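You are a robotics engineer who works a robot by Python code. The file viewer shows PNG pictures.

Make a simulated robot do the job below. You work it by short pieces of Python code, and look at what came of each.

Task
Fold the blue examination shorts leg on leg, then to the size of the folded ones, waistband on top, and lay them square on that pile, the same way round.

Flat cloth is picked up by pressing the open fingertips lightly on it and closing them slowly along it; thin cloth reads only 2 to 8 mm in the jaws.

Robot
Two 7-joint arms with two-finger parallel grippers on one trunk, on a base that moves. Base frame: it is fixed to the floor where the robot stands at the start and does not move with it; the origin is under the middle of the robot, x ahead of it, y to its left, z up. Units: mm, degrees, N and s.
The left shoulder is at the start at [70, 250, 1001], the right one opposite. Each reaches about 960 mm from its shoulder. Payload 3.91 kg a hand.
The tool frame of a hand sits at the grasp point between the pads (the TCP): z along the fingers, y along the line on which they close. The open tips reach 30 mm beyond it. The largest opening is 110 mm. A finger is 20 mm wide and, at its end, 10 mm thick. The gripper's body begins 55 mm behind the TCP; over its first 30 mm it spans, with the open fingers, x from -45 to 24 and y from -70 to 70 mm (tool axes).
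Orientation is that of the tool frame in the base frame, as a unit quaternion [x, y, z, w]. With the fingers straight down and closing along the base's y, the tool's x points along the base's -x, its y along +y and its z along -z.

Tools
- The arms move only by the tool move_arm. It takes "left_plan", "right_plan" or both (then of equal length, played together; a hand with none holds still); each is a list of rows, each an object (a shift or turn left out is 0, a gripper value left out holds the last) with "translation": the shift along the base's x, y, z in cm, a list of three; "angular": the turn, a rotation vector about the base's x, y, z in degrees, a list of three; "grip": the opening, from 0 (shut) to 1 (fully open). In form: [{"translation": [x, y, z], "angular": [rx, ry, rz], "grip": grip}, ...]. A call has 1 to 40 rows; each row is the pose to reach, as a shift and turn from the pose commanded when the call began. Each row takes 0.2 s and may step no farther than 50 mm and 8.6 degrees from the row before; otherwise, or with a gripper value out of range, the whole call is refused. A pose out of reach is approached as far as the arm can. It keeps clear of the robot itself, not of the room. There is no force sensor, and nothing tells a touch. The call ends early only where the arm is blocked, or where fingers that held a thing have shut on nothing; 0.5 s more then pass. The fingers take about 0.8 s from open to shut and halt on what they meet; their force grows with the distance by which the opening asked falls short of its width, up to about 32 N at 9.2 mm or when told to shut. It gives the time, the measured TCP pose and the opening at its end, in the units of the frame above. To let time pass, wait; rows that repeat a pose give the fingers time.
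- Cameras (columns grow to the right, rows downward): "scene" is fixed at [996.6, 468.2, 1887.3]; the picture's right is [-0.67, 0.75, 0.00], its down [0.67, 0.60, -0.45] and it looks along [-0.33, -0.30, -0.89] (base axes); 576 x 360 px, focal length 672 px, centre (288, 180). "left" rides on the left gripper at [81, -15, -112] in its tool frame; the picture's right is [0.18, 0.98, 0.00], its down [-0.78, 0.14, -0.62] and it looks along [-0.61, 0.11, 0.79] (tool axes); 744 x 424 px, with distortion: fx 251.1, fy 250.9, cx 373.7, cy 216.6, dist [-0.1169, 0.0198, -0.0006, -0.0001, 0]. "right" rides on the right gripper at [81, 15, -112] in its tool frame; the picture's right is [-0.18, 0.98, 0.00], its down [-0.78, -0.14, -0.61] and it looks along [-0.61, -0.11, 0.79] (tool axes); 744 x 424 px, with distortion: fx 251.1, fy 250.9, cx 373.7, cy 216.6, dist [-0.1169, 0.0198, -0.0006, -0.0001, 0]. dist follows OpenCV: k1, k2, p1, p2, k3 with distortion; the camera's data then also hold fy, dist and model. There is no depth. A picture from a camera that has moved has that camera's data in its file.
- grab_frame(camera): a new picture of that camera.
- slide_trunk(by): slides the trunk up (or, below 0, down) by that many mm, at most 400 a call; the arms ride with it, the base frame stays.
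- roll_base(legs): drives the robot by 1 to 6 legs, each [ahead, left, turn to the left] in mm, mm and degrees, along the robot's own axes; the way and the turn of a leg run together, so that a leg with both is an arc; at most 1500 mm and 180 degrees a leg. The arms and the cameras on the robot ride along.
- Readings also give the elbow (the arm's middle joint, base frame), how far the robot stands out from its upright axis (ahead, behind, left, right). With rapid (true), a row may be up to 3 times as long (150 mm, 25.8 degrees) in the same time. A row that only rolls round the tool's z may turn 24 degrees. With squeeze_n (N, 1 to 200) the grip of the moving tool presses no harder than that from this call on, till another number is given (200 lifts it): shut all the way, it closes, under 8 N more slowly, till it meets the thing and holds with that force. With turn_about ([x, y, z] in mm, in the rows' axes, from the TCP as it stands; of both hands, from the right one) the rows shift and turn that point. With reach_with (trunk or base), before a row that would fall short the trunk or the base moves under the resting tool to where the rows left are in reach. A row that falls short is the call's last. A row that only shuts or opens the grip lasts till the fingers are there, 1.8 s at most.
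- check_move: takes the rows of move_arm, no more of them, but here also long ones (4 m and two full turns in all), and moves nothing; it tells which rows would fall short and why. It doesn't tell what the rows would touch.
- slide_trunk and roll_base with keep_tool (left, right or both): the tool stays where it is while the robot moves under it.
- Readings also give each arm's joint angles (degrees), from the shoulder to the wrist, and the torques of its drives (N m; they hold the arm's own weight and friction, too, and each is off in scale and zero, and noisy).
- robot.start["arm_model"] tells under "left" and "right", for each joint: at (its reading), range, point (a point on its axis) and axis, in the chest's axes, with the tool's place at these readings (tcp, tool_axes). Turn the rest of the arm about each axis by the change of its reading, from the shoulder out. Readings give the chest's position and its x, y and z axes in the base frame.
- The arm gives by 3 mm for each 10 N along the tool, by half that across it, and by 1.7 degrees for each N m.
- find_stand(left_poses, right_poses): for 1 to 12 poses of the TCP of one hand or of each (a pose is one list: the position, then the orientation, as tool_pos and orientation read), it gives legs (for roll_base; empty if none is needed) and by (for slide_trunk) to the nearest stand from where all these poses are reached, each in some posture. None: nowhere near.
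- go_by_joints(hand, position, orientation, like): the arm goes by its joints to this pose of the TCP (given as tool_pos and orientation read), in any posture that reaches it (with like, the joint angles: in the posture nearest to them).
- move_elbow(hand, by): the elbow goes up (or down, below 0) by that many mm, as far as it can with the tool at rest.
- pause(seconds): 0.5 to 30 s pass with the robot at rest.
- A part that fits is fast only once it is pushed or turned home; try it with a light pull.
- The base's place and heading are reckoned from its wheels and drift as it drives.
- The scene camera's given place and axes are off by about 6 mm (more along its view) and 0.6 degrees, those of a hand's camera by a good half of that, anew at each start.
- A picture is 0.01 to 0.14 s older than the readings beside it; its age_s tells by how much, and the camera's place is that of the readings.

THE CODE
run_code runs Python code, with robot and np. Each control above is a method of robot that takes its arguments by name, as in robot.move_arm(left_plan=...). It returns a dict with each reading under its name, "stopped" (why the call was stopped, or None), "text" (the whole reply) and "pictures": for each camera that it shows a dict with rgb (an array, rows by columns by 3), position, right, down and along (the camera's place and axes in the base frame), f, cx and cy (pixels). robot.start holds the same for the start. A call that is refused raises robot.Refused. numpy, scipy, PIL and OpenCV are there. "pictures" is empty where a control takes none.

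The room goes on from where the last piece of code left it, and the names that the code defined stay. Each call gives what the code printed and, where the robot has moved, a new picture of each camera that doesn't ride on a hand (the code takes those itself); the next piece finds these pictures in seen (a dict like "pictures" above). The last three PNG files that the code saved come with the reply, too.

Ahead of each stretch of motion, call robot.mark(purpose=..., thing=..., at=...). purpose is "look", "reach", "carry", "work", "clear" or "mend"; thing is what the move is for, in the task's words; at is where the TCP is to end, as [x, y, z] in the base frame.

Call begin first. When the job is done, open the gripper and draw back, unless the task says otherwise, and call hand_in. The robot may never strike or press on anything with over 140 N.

Request:
begin()

```text
The code runs in /workdir/runs/start0.
clock: 0.0
left_tool_pos: [467.2, 391.2, 1020.8]
left_orientation: [0.002, 1.0, 0.001, -0.004]
left_opening: 110.0
left_joint angles: [147.1, 66.4, -125.4, 111.2, 115.6, -100.0, 39.9]
left_joint torques: [12.57, -13.32, 8.94, -3.64, 0.07, -0.02, 0.05]
left_elbow: [174.9, 610.2, 1142.1]
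right_tool_pos: [497.5, -7.1, 990.7]
right_orientation: [-0.003, 1.0, -0.002, -0.003]
right_opening: 110.0
right_joint angles: [109.4, 20.1, -85.6, 100.9, 110.4, -97.3, 82.5]
right_joint torques: [23.08, 1.9, 8.25, -3.39, -0.18, -0.01, 0.36]
right_elbow: [429.9, -369.2, 1129.8]
trunk travel left (down, up): [-436.0, 504.0]
robot x, y, heading: [2.6, 2.2, 0.1]
stands out: [550.0, 290.0, 690.0, 430.0]
chest position: [3.5, 1.4, 1001.1]
chest axes: [[1.0, 0.0, -0.0034], [0.0, 1.0, -0.0013], [0.0034, 0.0013, 1.0]]
at 0 s; pictures: scene
```

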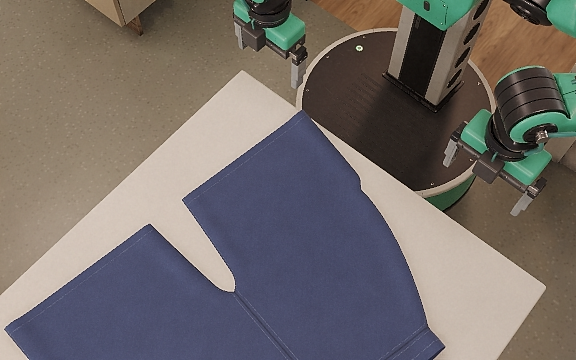

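```python
from PIL import Image
import json
print({k:v for k,v in robot.start.items() if k not in ('pictures','text')})
P={}
for c in ['scene','left','right']:
    r=robot.grab_frame(camera=c)
    p=r['pictures'][c]; P[c]=p
    print(c,{k:v for k,v in p.items() if k!='rgb'})
    im=Image.fromarray(p['rgb']); im.resize((im.width*2,im.height*2),Image.LANCZOS).save(c+'.png')
```

```text
{'stopped': None, 'clock': 0.0, 'left_tool_pos': [467.2, 391.2, 1020.8], 'left_orientation': [0.002, 1.0, 0.001, -0.004], 'left_opening': 110.0, 'left_joint angles': [147.1, 66.4, -125.4, 111.2, 115.6, -100.0, 39.9], 'left_joint torques': [12.57, -13.32, 8.94, -3.64, 0.07, -0.02, 0.05], 'left_elbow': [174.9, 610.2, 1142.1], 'right_tool_pos': [497.5, -7.1, 990.7], 'right_orientation': [-0.003, 1.0, -0.002, -0.003], 'right_opening': 110.0, 'right_joint angles': [109.4, 20.1, -85.6, 100.9, 110.4, -97.3, 82.5], 'right_joint torques': [23.08, 1.9, 8.25, -3.39, -0.18, -0.01, 0.36], 'right_elbow': [429.9, -369.2, 1129.8], 'trunk travel left (down, up)': [-436.0, 504.0], 'robot x, y, heading': [2.6, 2.2, 0.1], 'stands out': [550.0, 290.0, 690.0, 430.0], 'chest position': [3.5, 1.4, 1001.1], 'chest axes': [[1.0, 0.0, -0.0034], [0.0, 1.0, -0.0013], [0.0034, 0.0013, 1.0]], 'arm_model': {'left': {'at': [147.09, 66.39, -125.41, 111.22, 115.63, -99.96, 39.95], 'range': [[-66.0, 170.0], [-23.0, 147.0], [-147.0, 147.0], [2.0, 144.0], [-164.0, 164.0], [-115.0, 115.0], [-172.0, 172.0]], 'point': [[66.5, 173.1, 0.8], [66.5, 248.7, 0.9], [92.5, 358.6, 41.5], [170.9, 608.5, 142.5], [270.5, 547.9, 171.3], [459.8, 387.8, 214.3], [459.8, 388.0, 159.3]], 'axis': [[0.0, -1.0, -0.0013], [-0.8414, -0.0007, 0.5405], [-0.2164, -0.9159, -0.3382], [0.3988, 0.2332, -0.8869], [-0.7524, 0.6361, -0.171], [-0.6452, -0.764, -0.0034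], [-0.0007, -0.0038, 1.0]], 'slides': [False, False, False, False, False, False, False], 'tcp': [459.9, 388.5, 24.3], 'tool_axes': [[-1.0, 0.004, -0.0007], [0.004, 1.0, 0.0038], [0.0007, 0.0038, -1.0]]}, 'right': {'at': [109.41, 20.12, -85.57, 100.9, 110.36, -97.33, 82.5], 'range': [[-66.0, 170.0], [-23.0, 147.0], [-147.0, 147.0], [2.0, 144.0], [-164.0, 164.0], [-115.0, 115.0], [-172.0, 172.0]], 'point': [[66.5, -175.7, 0.3], [66.5, -251.3, 0.2], [172.7, -292.7, 38.0], [426.3, -370.4, 129.8], [459.5, -257.1, 151.7], [490.9, -9.5, 183.5], [490.8, -9.6, 128.5]], 'axis': [[0.0, -1.0, -0.0013], [0.3355, 0.0013, -0.942], [0.8845, -0.3445, 0.3146], [-0.3596, -0.0738, 0.9302], [0.1245, 0.9841, 0.1263], [0.9921, -0.1255, -0.0005], [-0.0007, -0.0013, -1.0]], 'slides': [False, False, False, False, False, False, False], 'tcp': [490.7, -9.7, -6.5], 'tool_axes': [[-1.0, -0.0051, 0.0007], [-0.0051, 1.0, -0.0013], [-0.0007, -0.0013, -1.0]]}}}
scene {'position': array([ 996.6,  468.2, 1887.3]), 'right': array([-0.667 ,  0.7451,  0.    ]), 'down': array([ 0.6666,  0.5967, -0.4467]), 'along': array([-0.3328, -0.298 , -0.8947]), 'f': 671.8, 'cx': 288.0, 'cy': 180.0, 'age_s': 0.04}
left {'position': array([ 386.3,  377. , 1133.3]), 'right': array([-0.1745,  0.9846,  0.0028]), 'down': array([0.7803, 0.1365, 0.6104]), 'along': array([ 0.6007,  0.1088, -0.792 ]), 'f': 251.1, 'cx': 373.7, 'cy': 216.6, 'fy': 250.9, 'dist': array([-1.169e-01,  1.980e-02, -6.000e-04, -1.000e-04,  0.000e+00]), 'model': 'radial', 'age_s': 0.037}
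right {'position': array([ 417. ,    7.6, 1103.6]), 'right': array([ 0.1726,  0.985 , -0.0048]), 'down': array([ 0.7814, -0.134 ,  0.6095]), 'along': array([ 0.5997, -0.109 , -0.7928]), 'f': 251.1, 'cx': 373.7, 'cy': 216.6, 'fy': 250.9, 'dist': array([-1.169e-01,  1.980e-02, -6.000e-04, -1.000e-04,  0.000e+00]), 'model': 'radial', 'age_s': 0.025}
at 0 s; pictures: scene.png, left.png, right.png
```

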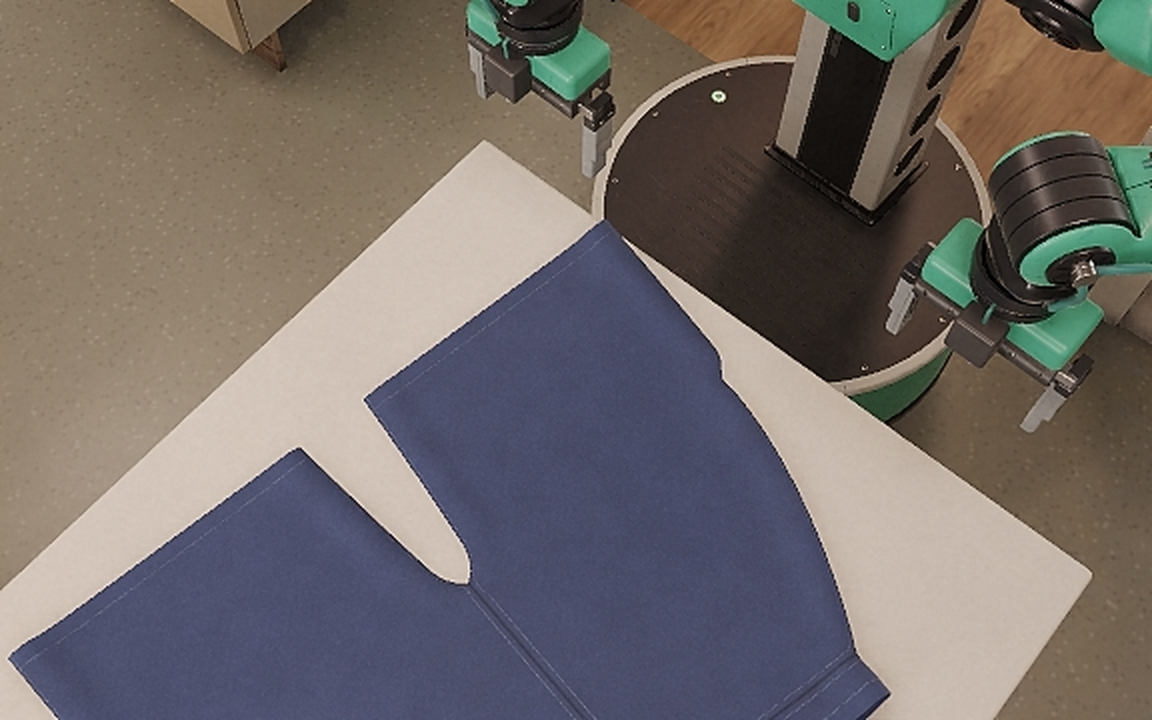

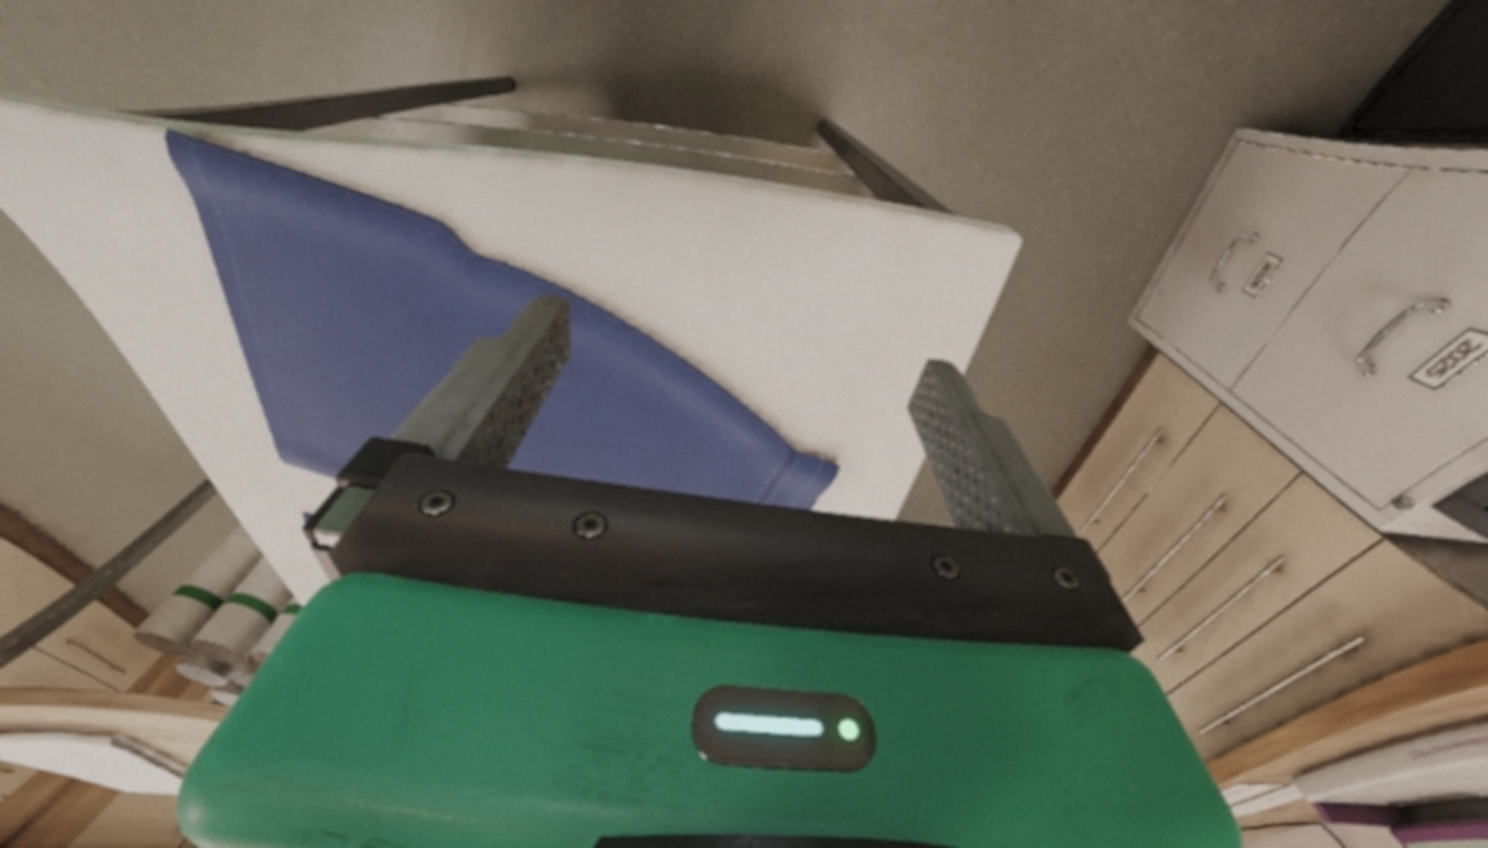

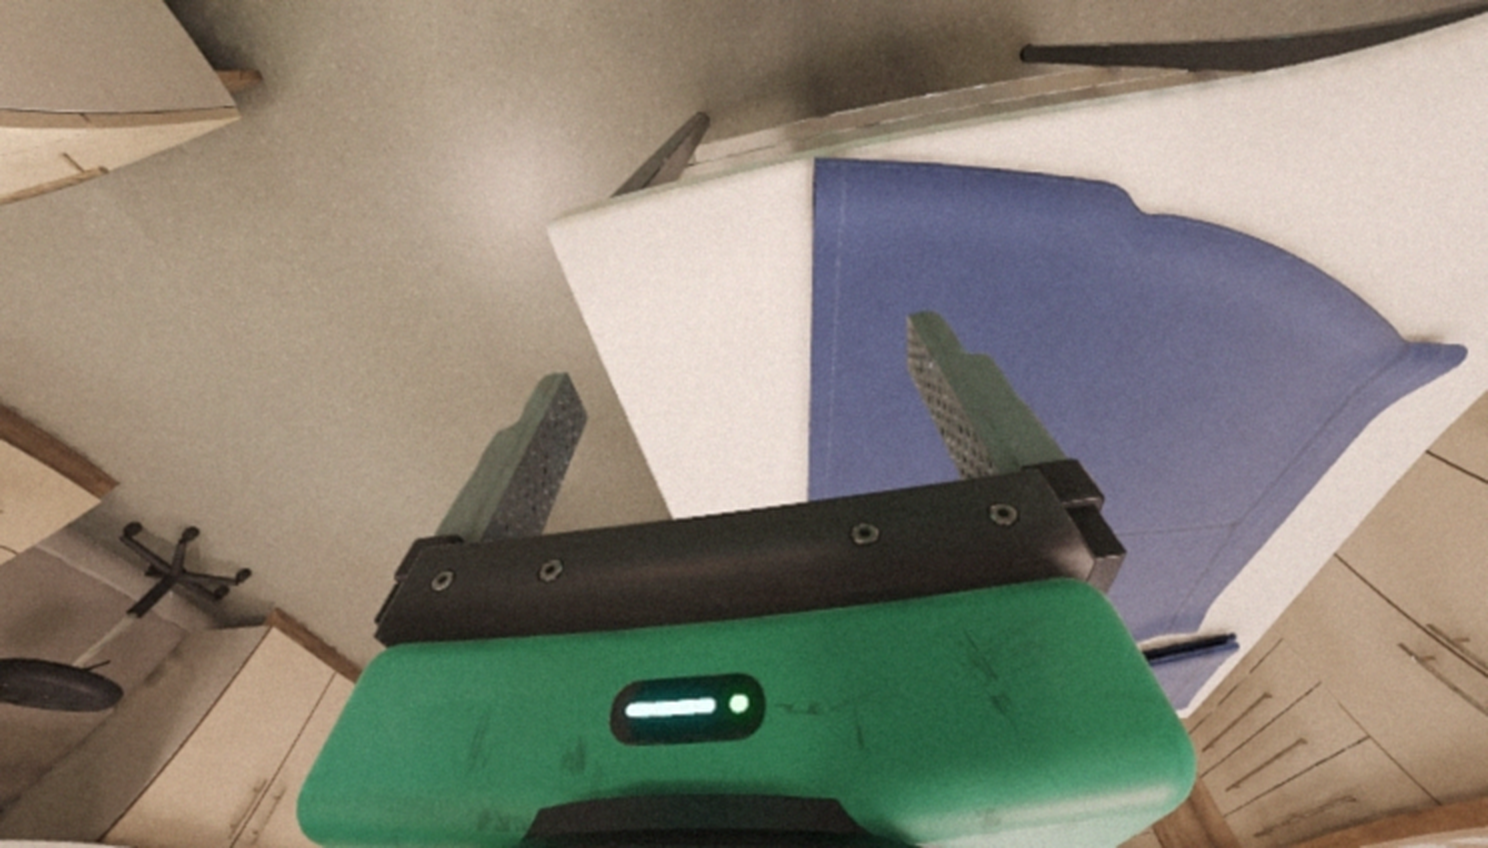

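```python
import cv2
from scipy.spatial.transform import Rotation as Rot
def ray(p,u,v):
    if 'dist' in p:
        K=np.array([[p['f'],0,p['cx']],[0,p['fy'],p['cy']],[0,0,1]])
        xy=cv2.undistortPointsIter(np.array([[[u,v]]],float),K,np.array(p['dist']),None,None,(3,100,1e-9))[0,0]
    else: xy=np.array([(u-p['cx'])/p['f'],(v-p['cy'])/p['f']])
    d=np.array(p['along'])+xy[0]*np.array(p['right'])+xy[1]*np.array(p['down'])
    return np.array(p['position']),d/np.linalg.norm(d)
def onz(p,u,v,z):
    o,d=ray(p,u,v); return o+d*(z-o[2])/d[2]
def tri(*obs):
    A=np.zeros((3,3));b=np.zeros(3);rs=[]
    for p,u,v in obs:
        o,d=ray(p,u,v);M=np.eye(3)-np.outer(d,d);A+=M;b+=M@o;rs.append((o,M))
    x=np.linalg.solve(A,b)
    return x.round(1),[round(np.linalg.norm(M@(x-o)),1) for o,M in rs]
def proj(p,X):
    X=np.atleast_2d(X)-np.array(p['position'])
    z=X@np.array(p['along']);x=X@np.array(p['right'])/z;y=X@np.array(p['down'])/z
    if 'dist' in p:
        k1,k2,p1,p2,k3=p['dist'];r2=x*x+y*y;s=1+k1*r2+k2*r2*r2+k3*r2**3
        xd=x*s+2*p1*x*y+p2*(r2+2*x*x);yd=y*s+p1*(r2+2*y*y)+2*p2*x*y
        bad=(z<=0)|(r2>6)
        u=xd*p['f']+p['cx'];v=yd*p['fy']+p['cy'];u[bad]=-1e4;v[bad]=-1e4
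        return np.stack([u,v],1)
    return np.stack([x*p['f']+p['cx'],y*p['f']+p['cy']],1)
S,L,R=P['scene'],P['left'],P['right']
h=lambda u,v:(u/2-.25,v/2-.25)
print('table near right',tri((S,*h(485,140)),(R,*h(548,226))))
print('table near left',tri((S,*h(1094,573)),(L,*h(1022,236))))
print('hem corner',tri((S,*h(607,220)),(L,*h(167,129)),(R,*h(815,157))))
print('waist corner',tri((S,*h(891,694)),(L,*h(838,466)),(R,*h(1468,350))))
print('notch',tri((S,*h(722,378)),(L,*h(472,254)),(R,*h(1143,211))))
print('hem inner',tri((S,*h(364,400)),(L,*h(281,459))))
```

```text
table near right (array([ 471.9, -123.3,  801.3]), [np.float64(0.8), np.float64(0.8)])
table near left (array([445.9, 567.7, 800.3]), [np.float64(7.3), np.float64(7.3)])
hem corner (array([461.7,  31.6, 812.9]), [np.float64(5.2), np.float64(5.9), np.float64(2.5)])
waist corner (array([647.1, 499. , 819.9]), [np.float64(7.5), np.float64(2.4), np.float64(5.8)])
notch (array([516.8, 218.9, 812.1]), [np.float64(6.2), np.float64(3.7), np.float64(5.3)])
hem inner (array([746.2, -11.8, 802. ]), [np.float64(3.9), np.float64(3.9)])
at 0 s; pictures: none, as the robot has not moved
```

```python
from PIL import ImageDraw
def ortho(p,z,x0=400,x1=1700,y0=-250,y1=700,s=1.0,grid=100):
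    # image: up = +x, left = +y
    xs=np.arange(x1,x0,-1/s);ys=np.arange(y1,y0,-1/s)
    X,Y=np.meshgrid(xs,ys,indexing='ij')
    uv=proj(p,np.stack([X.ravel(),Y.ravel(),np.full(X.size,z)],1)).astype(np.float32)
    im=cv2.remap(p['rgb'],uv[:,0].reshape(X.shape),uv[:,1].reshape(X.shape),cv2.INTER_CUBIC)
    im=Image.fromarray(im);d=ImageDraw.Draw(im,'RGBA')
    if grid:
        for x in range(int(np.ceil(x0/grid))*grid,int(x1),grid):
            d.line([(0,(x1-x)*s),(im.width,(x1-x)*s)],fill=(255,255,0,90));d.text((2,(x1-x)*s),str(x),fill=(255,0,0,255))
        for y in range(int(np.ceil(y0/grid))*grid,int(y1),grid):
            d.line([((y1-y)*s,0),((y1-y)*s,im.height)],fill=(255,255,0,90));d.text(((y1-y)*s+2,2),str(y),fill=(255,0,0,255))
    return im
ortho(S,806,x1=1300).save('a.png');ortho(R,806).save('b.png')
Image.fromarray(R['rgb'][270:380,540:660]).resize((960,880),Image.BICUBIC).save('c.png')
```

```text
at 0 s; pictures: a.png, b.png, c.png
```

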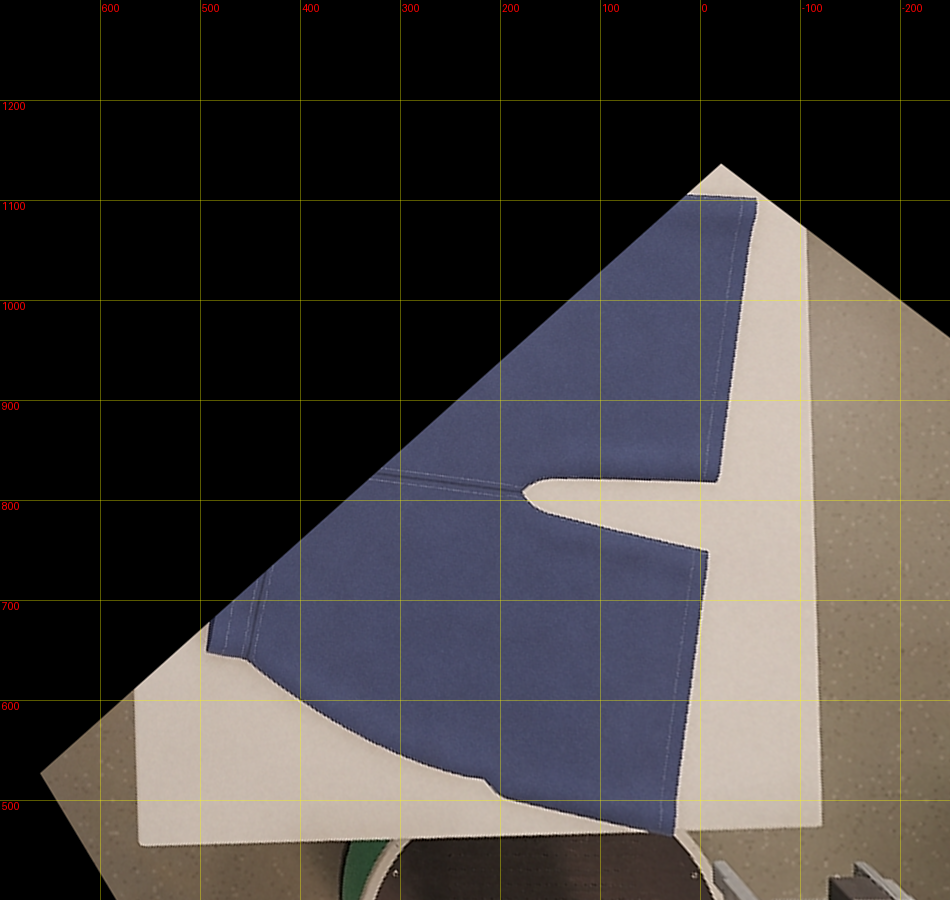

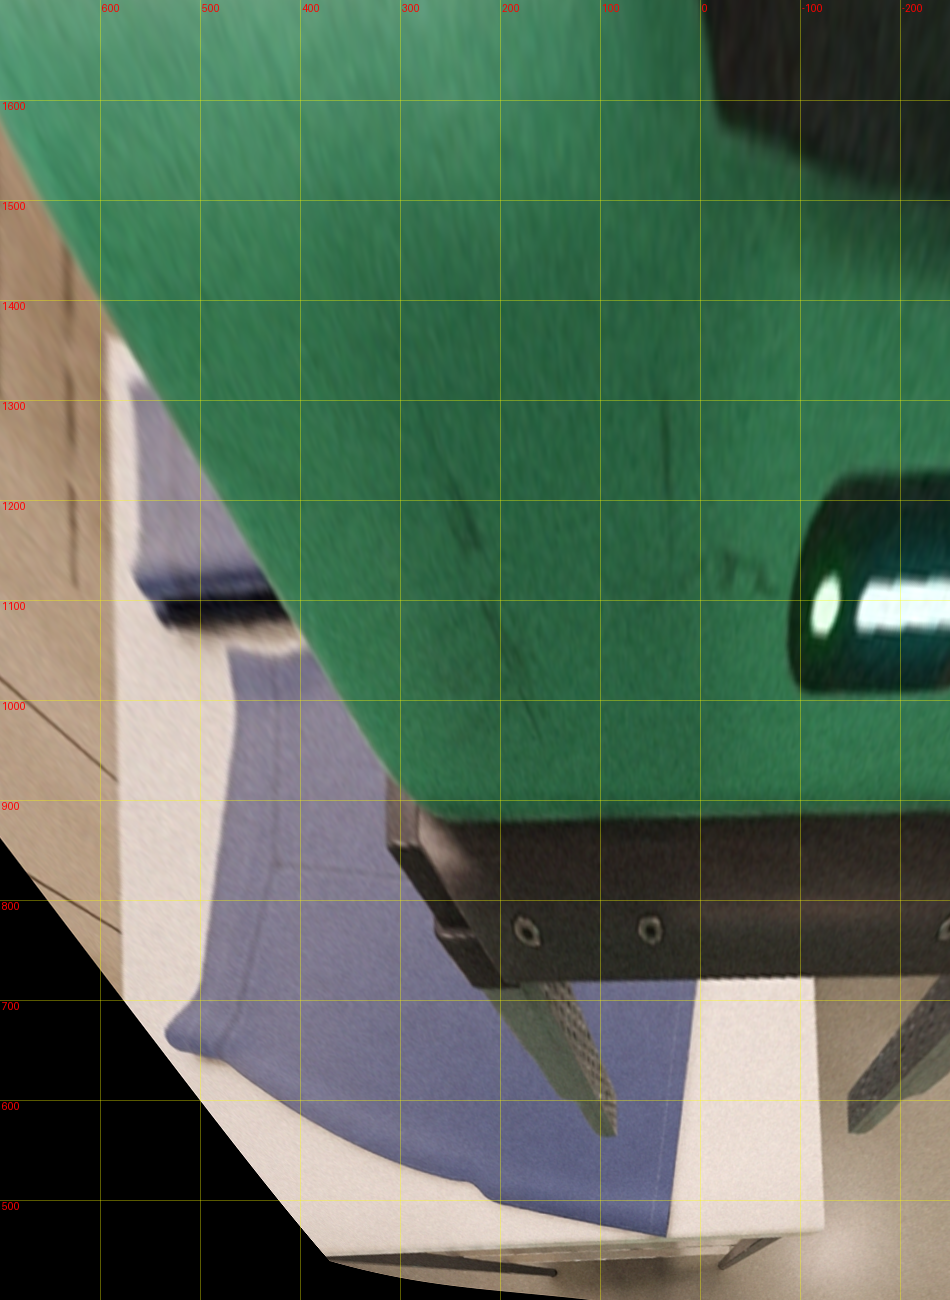

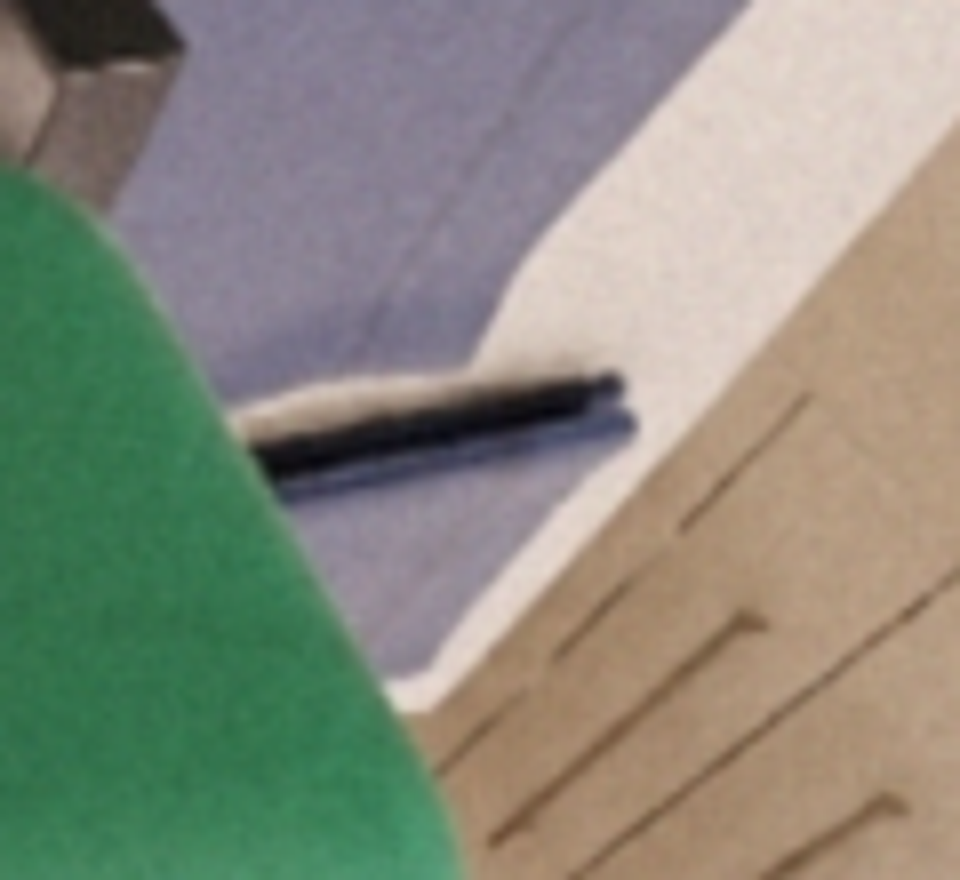

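```python
print('right foot',onz(R,*h(703,116),0),onz(L,*h(512,84),0))
print('left foot',onz(R,*h(1024,52),0),onz(L,*h(822,123),0))
print(tri((R,*h(703,116)),(L,*h(512,84))),tri((R,*h(1024,52)),(L,*h(822,123))))
for n,p,u,v in [('file cab',L,1240,130),('file cab',L,1130,320),('drawers',L,1150,350),('drawers',L,1060,490),('cab foot',R,258,76),('cab2',R,115,487),('cab3',R,272,612),('cab3',R,358,675),('chair',R,245,575),('cab foot S',S,280,68),('base rim',S,600,200)]:
    print(n,onz(p,*h(u,v),0).round())
a=ortho(L,0,x0=-300,x1=2700,y0=-1600,y1=1600,s=0.3,grid=200);b=ortho(R,0,x0=-300,x1=2700,y0=-1600,y1=1600,s=0.3,grid=200)
a.save('a.png');b.save('b.png')
```

```text
right foot [476.12139698 -95.97309137   0.        ] [ 4.74122132e+02 -7.30824118e+01 -2.27373675e-13]
left foot [453.36427602 519.42538781   0.        ] [449.88621951 541.69986766   0.        ]
(array([ 480.1, -103.1,  -75.5]), [np.float64(0.1), np.float64(0.1)]) (array([454.8, 552. , -70.5]), [np.float64(0.9), np.float64(0.9)])
file cab [ 245. 1438.    0.]
file cab [ 708. 1446.    0.]
drawers [ 774. 1562.    0.]
drawers [1300. 1589.    0.]
cab foot [ 199. -954.    0.]
cab2 [ 1104. -2505.     0.]
cab3 [ 1907. -2490.     0.]
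cab3 [ 2490. -2450.     0.]
chair [ 1641. -2387.     0.]
cab foot S [ 214. -934.    0.]
base rim [  45. -331.    0.]
at 0 s; pictures: a.png, b.png
```

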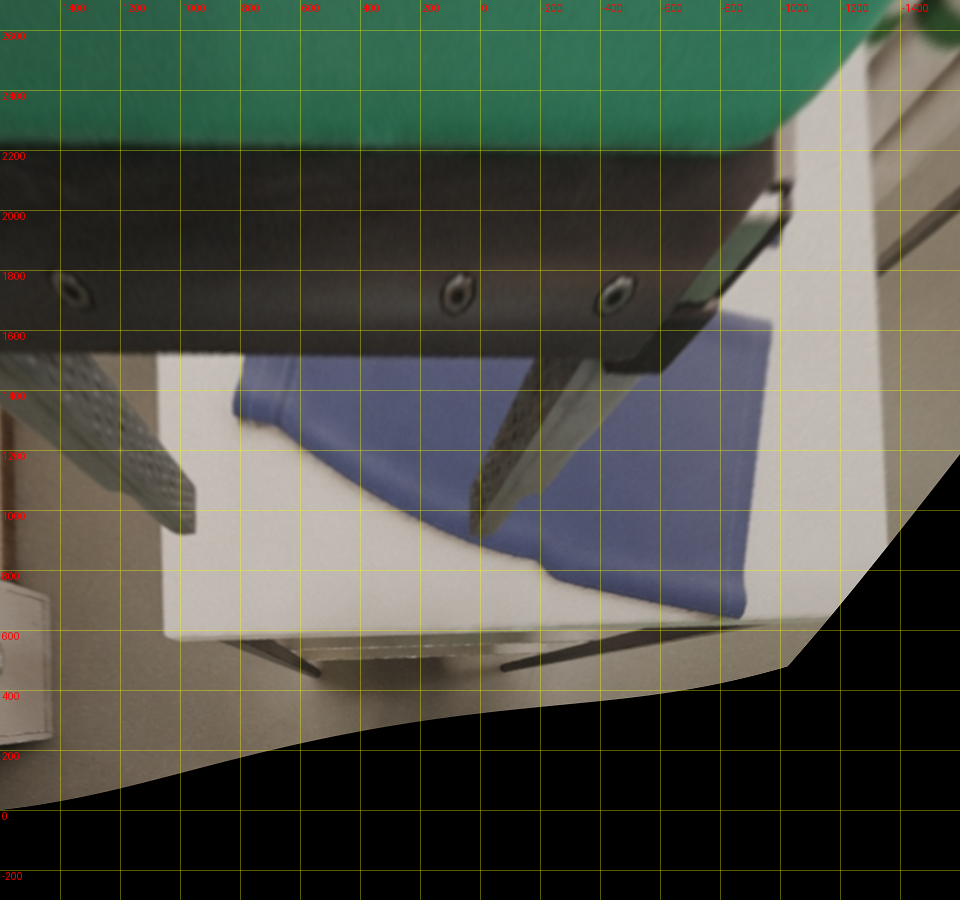

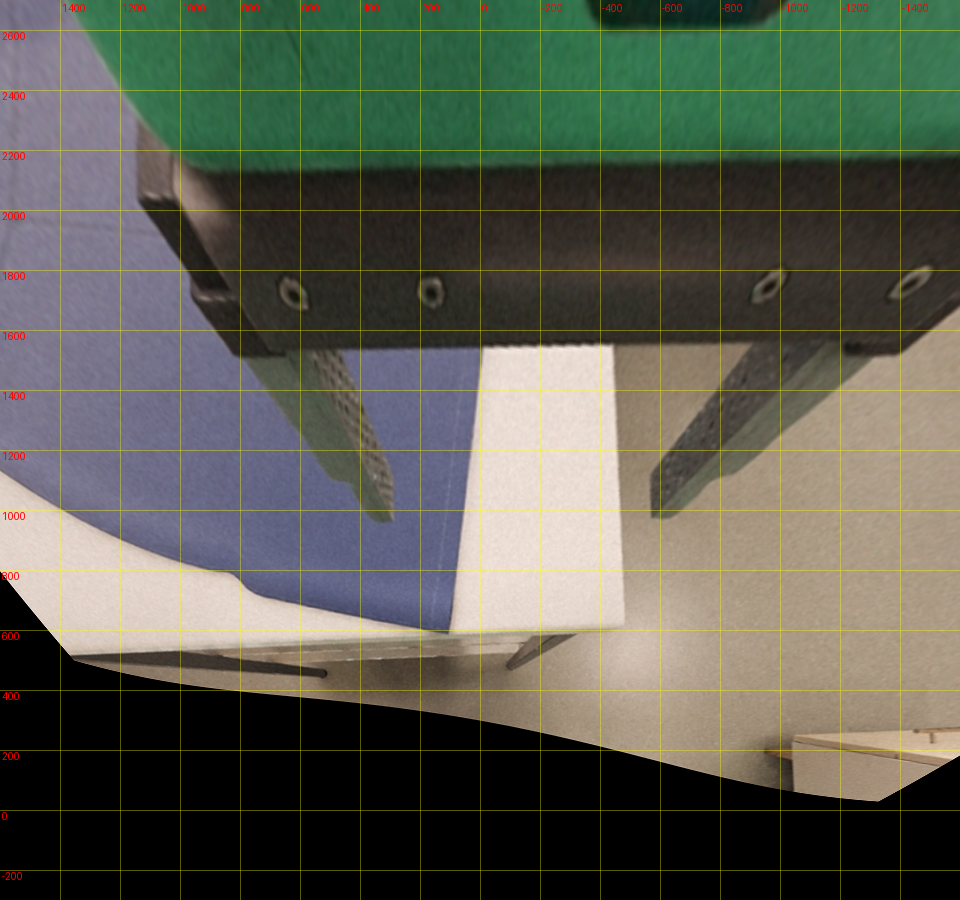

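```python
from scipy.spatial.transform import Slerp
from scipy.interpolate import PchipInterpolator
R0=Rot.from_quat([0,1,0,0])
def ori(yaw=0,pitch=0,roll=0):
    # pitch>0: fingers lean toward the hand's 'ahead'; roll>0: fingers lean to its left; then yaw about z
    return Rot.from_euler('z',yaw,degrees=True)*Rot.from_euler('x',roll,degrees=True)*Rot.from_euler('y',-pitch,degrees=True)*R0
CMD={};last=None
def sync(r,hands=('left','right')):
    for k in hands: CMD[k]=(np.array(r[k+'_tool_pos'],float),Rot.from_quat(r[k+'_orientation']))
def show(r):
    for k in ('left','right'):
        print(k,r[k+'_tool_pos'],r[k+'_orientation'],'open',r[k+'_opening'],'q',r[k+'_joint angles'],'elb',r[k+'_elbow'])
    print('base',r['robot x, y, heading'],'chest',r['chest position'],'stopped',r['stopped'],'t',r['clock'])
def rows(hand,poses):
    p0,r0=CMD[hand];out=[]
    for q in poses:
        d={'translation':[float(v) for v in (np.array(q[0])-p0)/10],'angular':[float(v) for v in (q[1]*r0.inv()).as_rotvec(degrees=True)]}
        if len(q)>2 and q[2] is not None: d['grip']=float(q[2])
        out.append(d)
    return out
def path(hand,wps,n,g0=None,g1=None,ease=True,start=None):
    # wps: list of (pos,rot); smooth curve through them from the commanded pose
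    s0=start or CMD[hand]
    ps=np.array([s0[0]]+[w[0] for w in wps],float);rs=Rot.concatenate([s0[1]]+[w[1] for w in wps])
    d=np.maximum(np.linalg.norm(np.diff(ps,axis=0),axis=1),[(rs[i+1]*rs[i].inv()).magnitude()*180/np.pi*5 for i in range(len(wps))])+1e-6
    t=np.r_[0,np.cumsum(d)]/d.sum()
    u=np.arange(1,n+1)/n
    if ease: u=0.5*u+0.5*(0.5-0.5*np.cos(np.pi*u))
    u=np.clip(u,0,1);t[-1]=1
    P_=PchipInterpolator(t,ps)(u);Rr=Slerp(t,rs)(u)
    return [(P_[i],Rr[i],None if g1 is None else g0+(g1-g0)*min(1,(i+1)/n*1.5)) for i in range(n)]
def go(left=None,right=None,check=False,**kw):
    global last
    a={}
    if left: a['left_plan']=rows('left',left)
    if right: a['right_plan']=rows('right',right)
    if check:
        r=robot.check_move(**a);print(r['text']);return r
    r=robot.move_arm(**a,**kw);last=r
    if left: CMD['left']=(np.array(left[-1][0],float),left[-1][1])
    if right: CMD['right']=(np.array(right[-1][0],float),right[-1][1])
    show(r)
    if r['stopped']: print(r['text'])
    return r
def snap(c,name=None,k=2):
    p=robot.grab_frame(camera=c)['pictures'][c]
    if name:
        im=Image.fromarray(p['rgb']);im.resize((im.width*k,im.height*k),Image.LANCZOS).save(name+'.png')
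    return p
robot.mark(purpose='reach',thing='blue examination shorts',at=[650,208,990])
r=robot.roll_base(legs=[[150,215,0]]);show(r);sync(r);print(r['text'])
L1=snap('left','a');R1=snap('right','b')
pl=path('left',[([920,400,1110],ori(0,24))],11)
go(left=pl,check=True)
```

```text
left [621.0, 599.5, 1022.7] [0.001, 1.0, 0.001, -0.003] open 110.0 q [147.2, 66.3, -125.3, 111.3, 115.8, -100.0, 40.1] elb [330.1, 819.0, 1143.1]
right [653.3, 201.1, 991.6] [-0.004, 1.0, -0.002, -0.003] open 110.0 q [109.4, 20.3, -85.5, 101.1, 110.4, -97.4, 82.5] elb [588.0, -160.0, 1130.0]
base [157.2, 207.2, 0.1] chest [159.3, 208.8, 1001.1] stopped None t 2.0
clock: 2.0
left_tool_pos: [621.0, 599.5, 1022.7]
left_orientation: [0.001, 1.0, 0.001, -0.003]
left_opening: 110.0
left_joint angles: [147.2, 66.3, -125.3, 111.3, 115.8, -100.0, 40.1]
left_joint torques: [12.1, -12.58, 8.28, -4.02, -0.11, 0.05, 0.05]
left_elbow: [330.1, 819.0, 1143.1]
right_tool_pos: [653.3, 201.1, 991.6]
right_orientation: [-0.004, 1.0, -0.002, -0.003]
right_opening: 110.0
right_joint angles: [109.4, 20.3, -85.5, 101.1, 110.4, -97.4, 82.5]
right_joint torques: [21.42, -0.79, 8.49, -3.31, -0.29, 0.27, 0.29]
right_elbow: [588.0, -160.0, 1130.0]
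trunk travel left (down, up): [-436.0, 504.0]
robot x, y, heading: [157.2, 207.2, 0.1]
stands out: [540.0, 290.0, 690.0, 440.0]
chest position: [159.3, 208.8, 1001.1]
chest axes: [[1.0, 0.0034, -0.0025], [-0.0034, 1.0, -0.0002], [0.0025, 0.0002, 1.0]]
every row is in reach
at 2 s; pictures: scene, a.png, b.png
```

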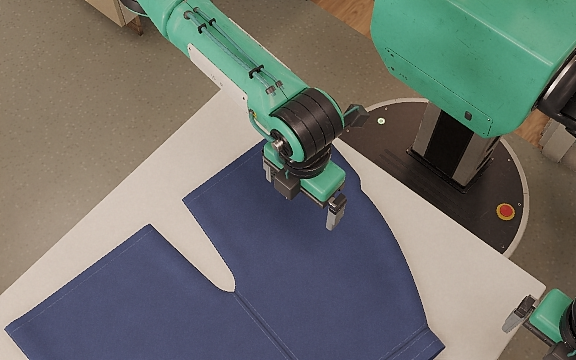

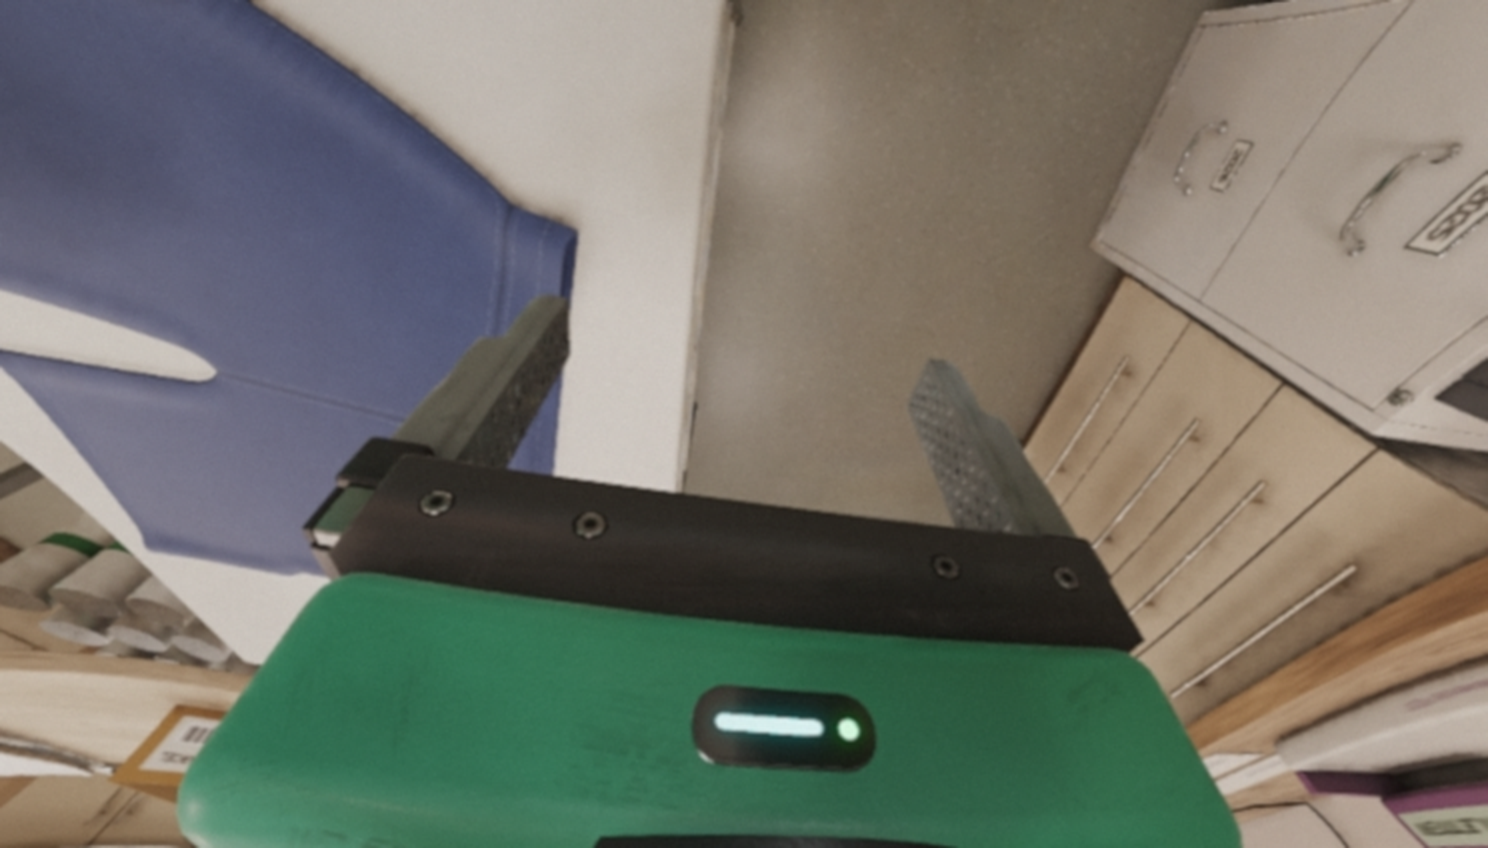

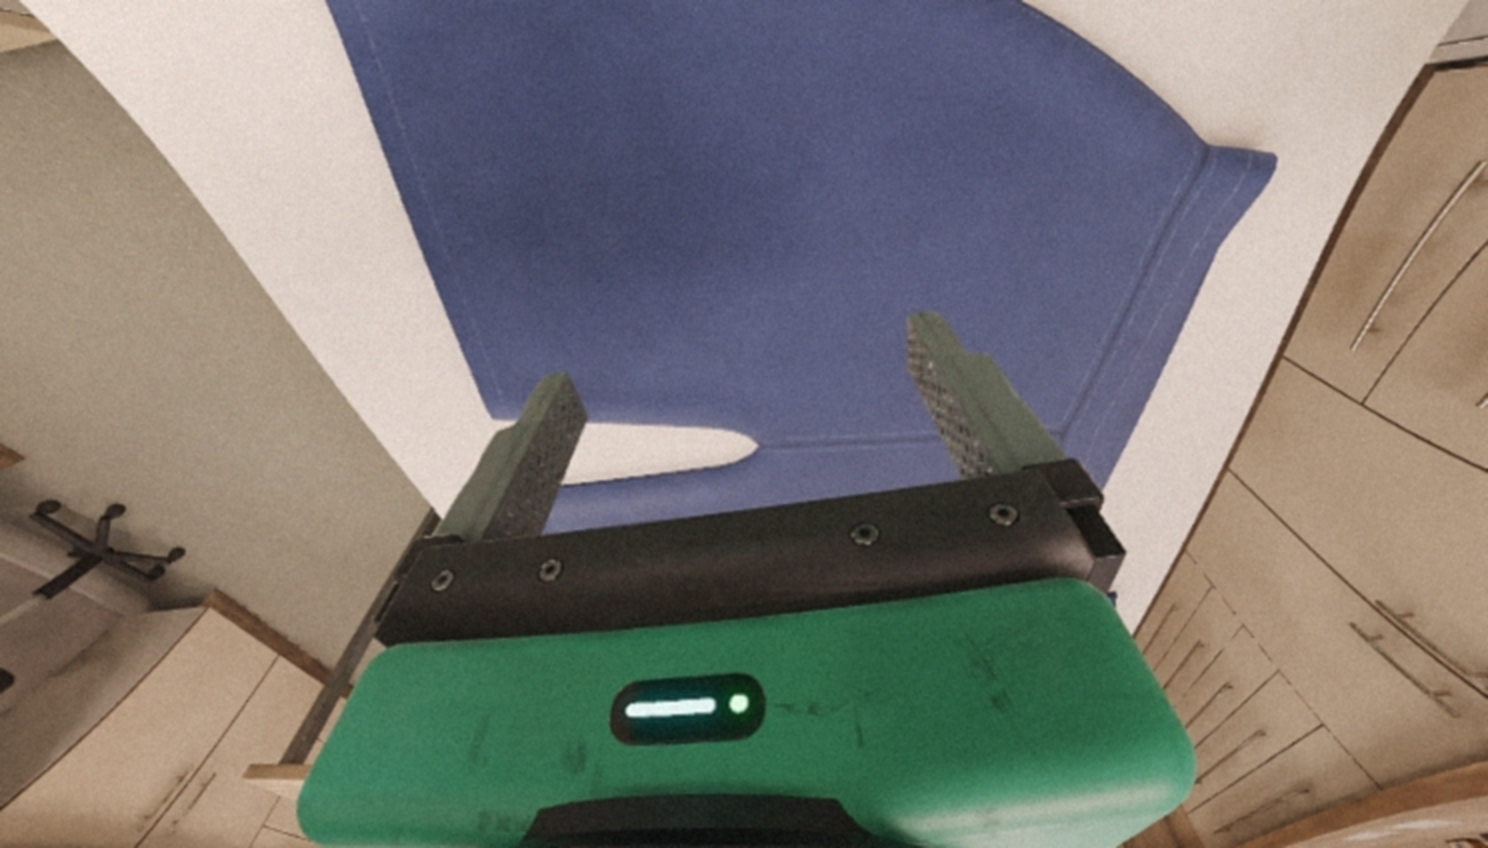

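```python
robot.mark(purpose='look',thing='pile of folded shorts',at=[950,410,1130])
pl=path('left',[([950,410,1130],ori(0,33))],12)
r=go(left=pl)
L2=snap('left','a')
ortho(L2,806,x0=850,x1=1450,y0=-200,y1=650,s=1.5,grid=50).save('b.png')
```

```text
left [950.6, 410.4, 1130.1] [-0.001, 0.959, 0.0, 0.283] open 110.0 q [128.0, 22.4, -116.4, 61.4, 106.5, -70.9, 35.1] elb [528.2, 596.0, 1225.9]
right [654.8, 202.1, 990.6] [-0.004, 1.0, -0.002, -0.004] open 110.0 q [109.4, 20.2, -85.5, 101.1, 110.4, -97.4, 82.6] elb [588.0, -159.0, 1130.1]
base [157.4, 207.3, 0.1] chest [161.3, 209.3, 1001.1] stopped None t 5.5
at 5 s; pictures: scene, a.png, b.png
```

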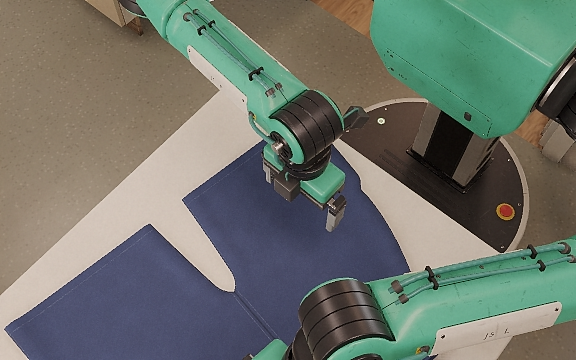

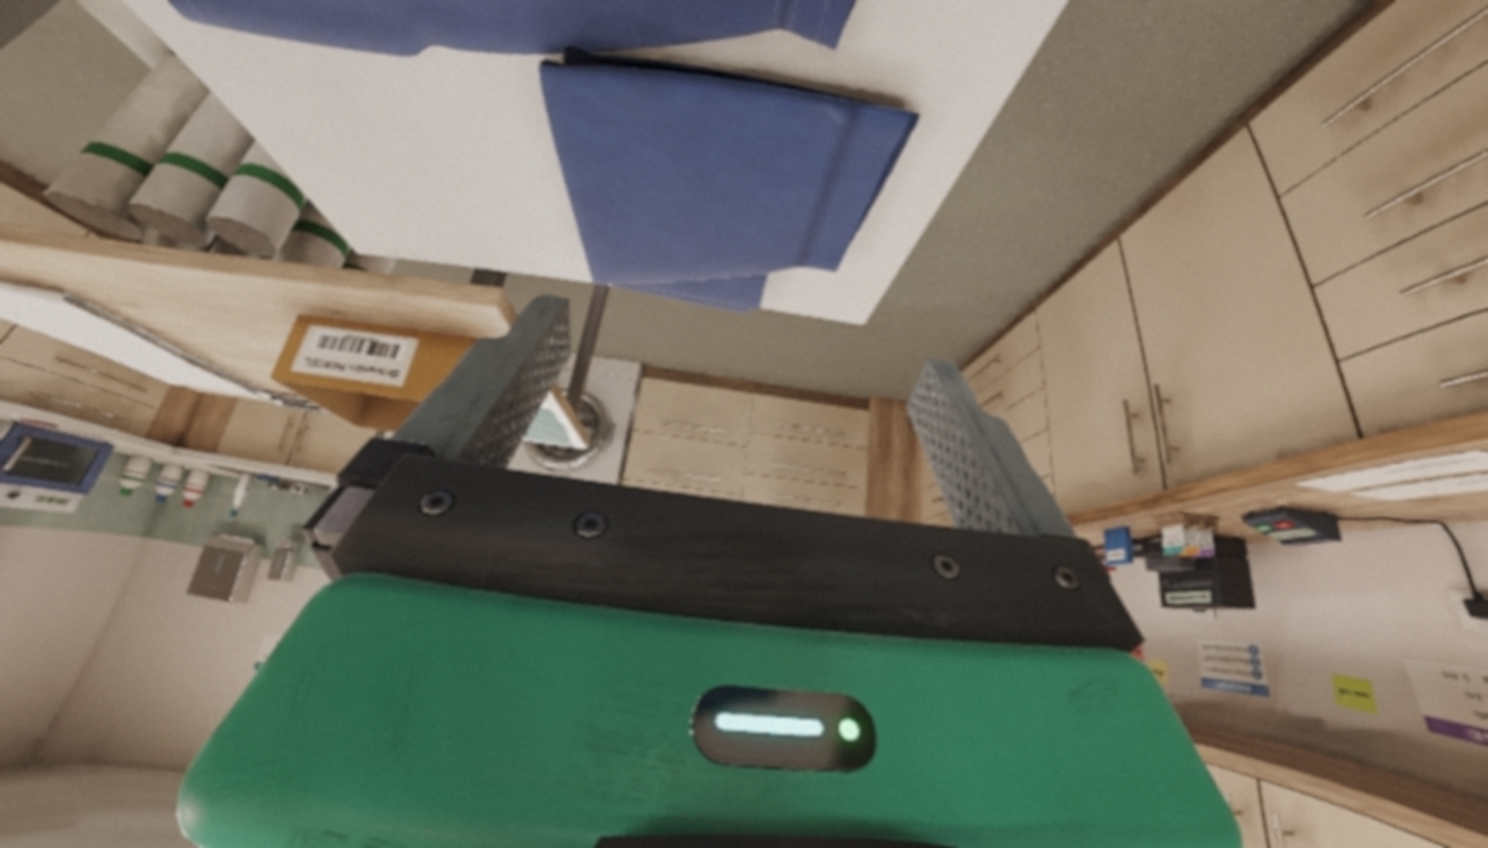

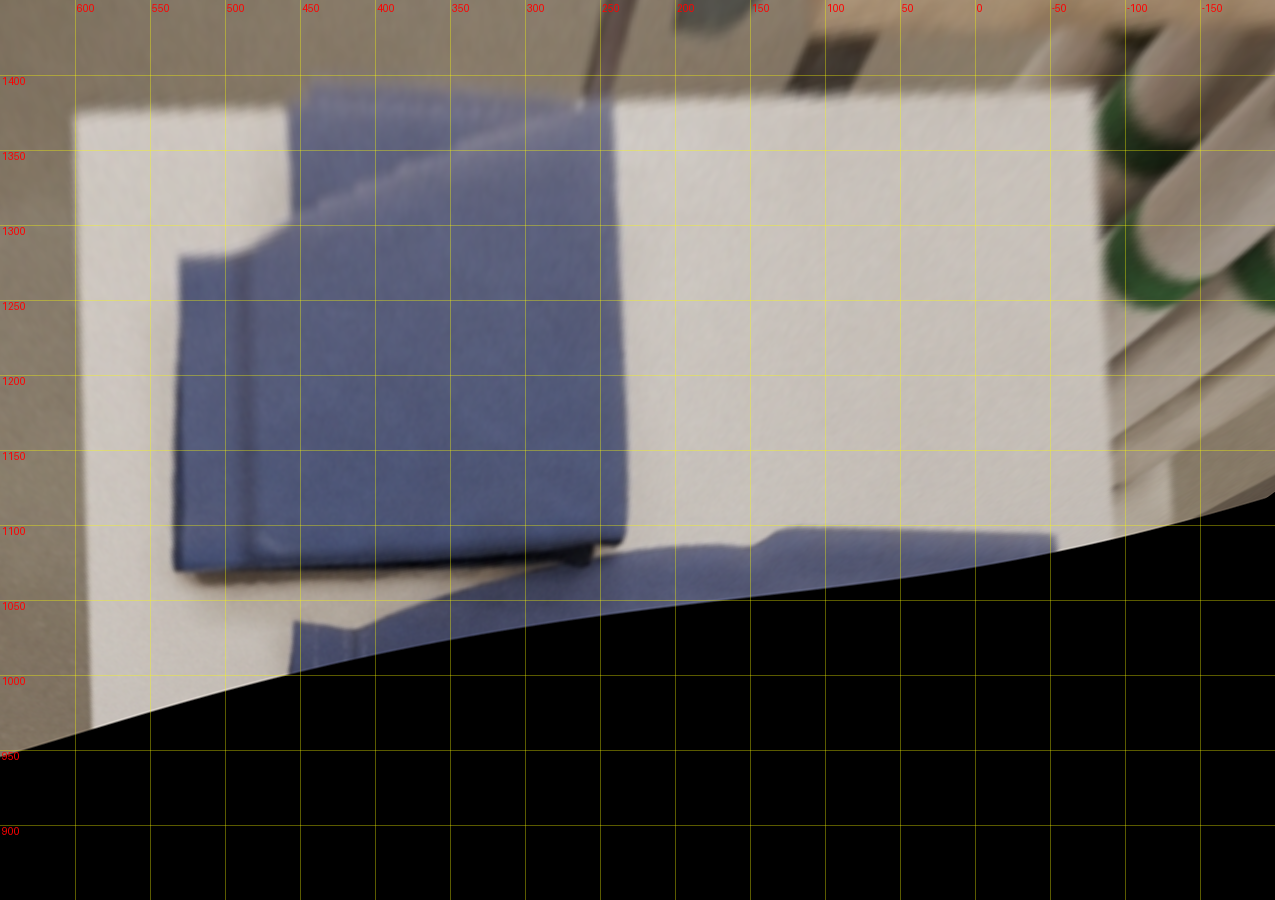

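```python
fr=[snap('left')['rgb'].astype(float) for i in range(6)]
L2=dict(L2);L2['rgb']=np.mean(fr,0).astype(np.uint8)
def crop(p,u0,v0,u1,v1,k,name,gain=1.0,gamma=1.0):
    a=p['rgb'][v0:v1,u0:u1].astype(float)/255
    a=np.clip(a**gamma*gain,0,1)
    Image.fromarray((a*255).astype(np.uint8)).resize(((u1-u0)*k,(v1-v0)*k),Image.BICUBIC).save(name+'.png')
crop(L2,250,0,480,175,6,'a',1.3,0.8)
print('near-left top',tri((L2,*h(918,115)),(R,540+636/8-.5,270+425/8-.5)))
print('far-left top',tri((L2,*h(836,268)),(R,540+432/8-.5,270+668/8-.5)))
print('table far left',tri((L2,*h(865,324)),(R,540+428/8-.5,270+712/8-.5)))
print('waist far',tri((L2,*h(835,47)),(R,540+470/8-.5,270+368/8-.5)))
print('waist near',tri((S,*h(891,694)),(L1,*h(578,233)),(R1,*h(1277,157)),(L,*h(838,466)),(R,*h(1468,350))))
print('crotch',tri((S,*h(470,583)),(L1,*h(217,374)),(R1,*h(759,446))))
print('hem inner',tri((S,*h(364,400)),(R1,*h(493,418))))
print('hem far',tri((S,*h(9,657)),(L1,*h(147,548)),(L2,*h(182,15))))
ortho(L2,825,x0=950,x1=1450,y0=150,y1=650,s=2,grid=50).save('b.png')
```

```text
near-left top (array([1058.7,  522.7,  828.4]), [np.float64(3.9), np.float64(3.9)])
far-left top (array([1237.3,  521.6,  832.8]), [np.float64(2.9), np.float64(2.9)])
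table far left (array([1384. ,  605.6,  799.1]), [np.float64(1.1), np.float64(1.1)])
waist far (array([1025.8,  453.3,  819.1]), [np.float64(1.8), np.float64(1.8)])
waist near (array([645.4, 498.6, 821.1]), [np.float64(8.9), np.float64(2.7), np.float64(2.3), np.float64(1.9), np.float64(4.4)])
crotch (array([805.7, 180.7, 811.6]), [np.float64(2.6), np.float64(4.3), np.float64(2.2)])
hem inner (array([749.3,  -6.4, 810.4]), [np.float64(2.1), np.float64(2.1)])
hem far (array([1096.9,  -60.3,  803.5]), [np.float64(5.6), np.float64(6.5), np.float64(3.4)])
at 5 s; pictures: a.png, b.png
```

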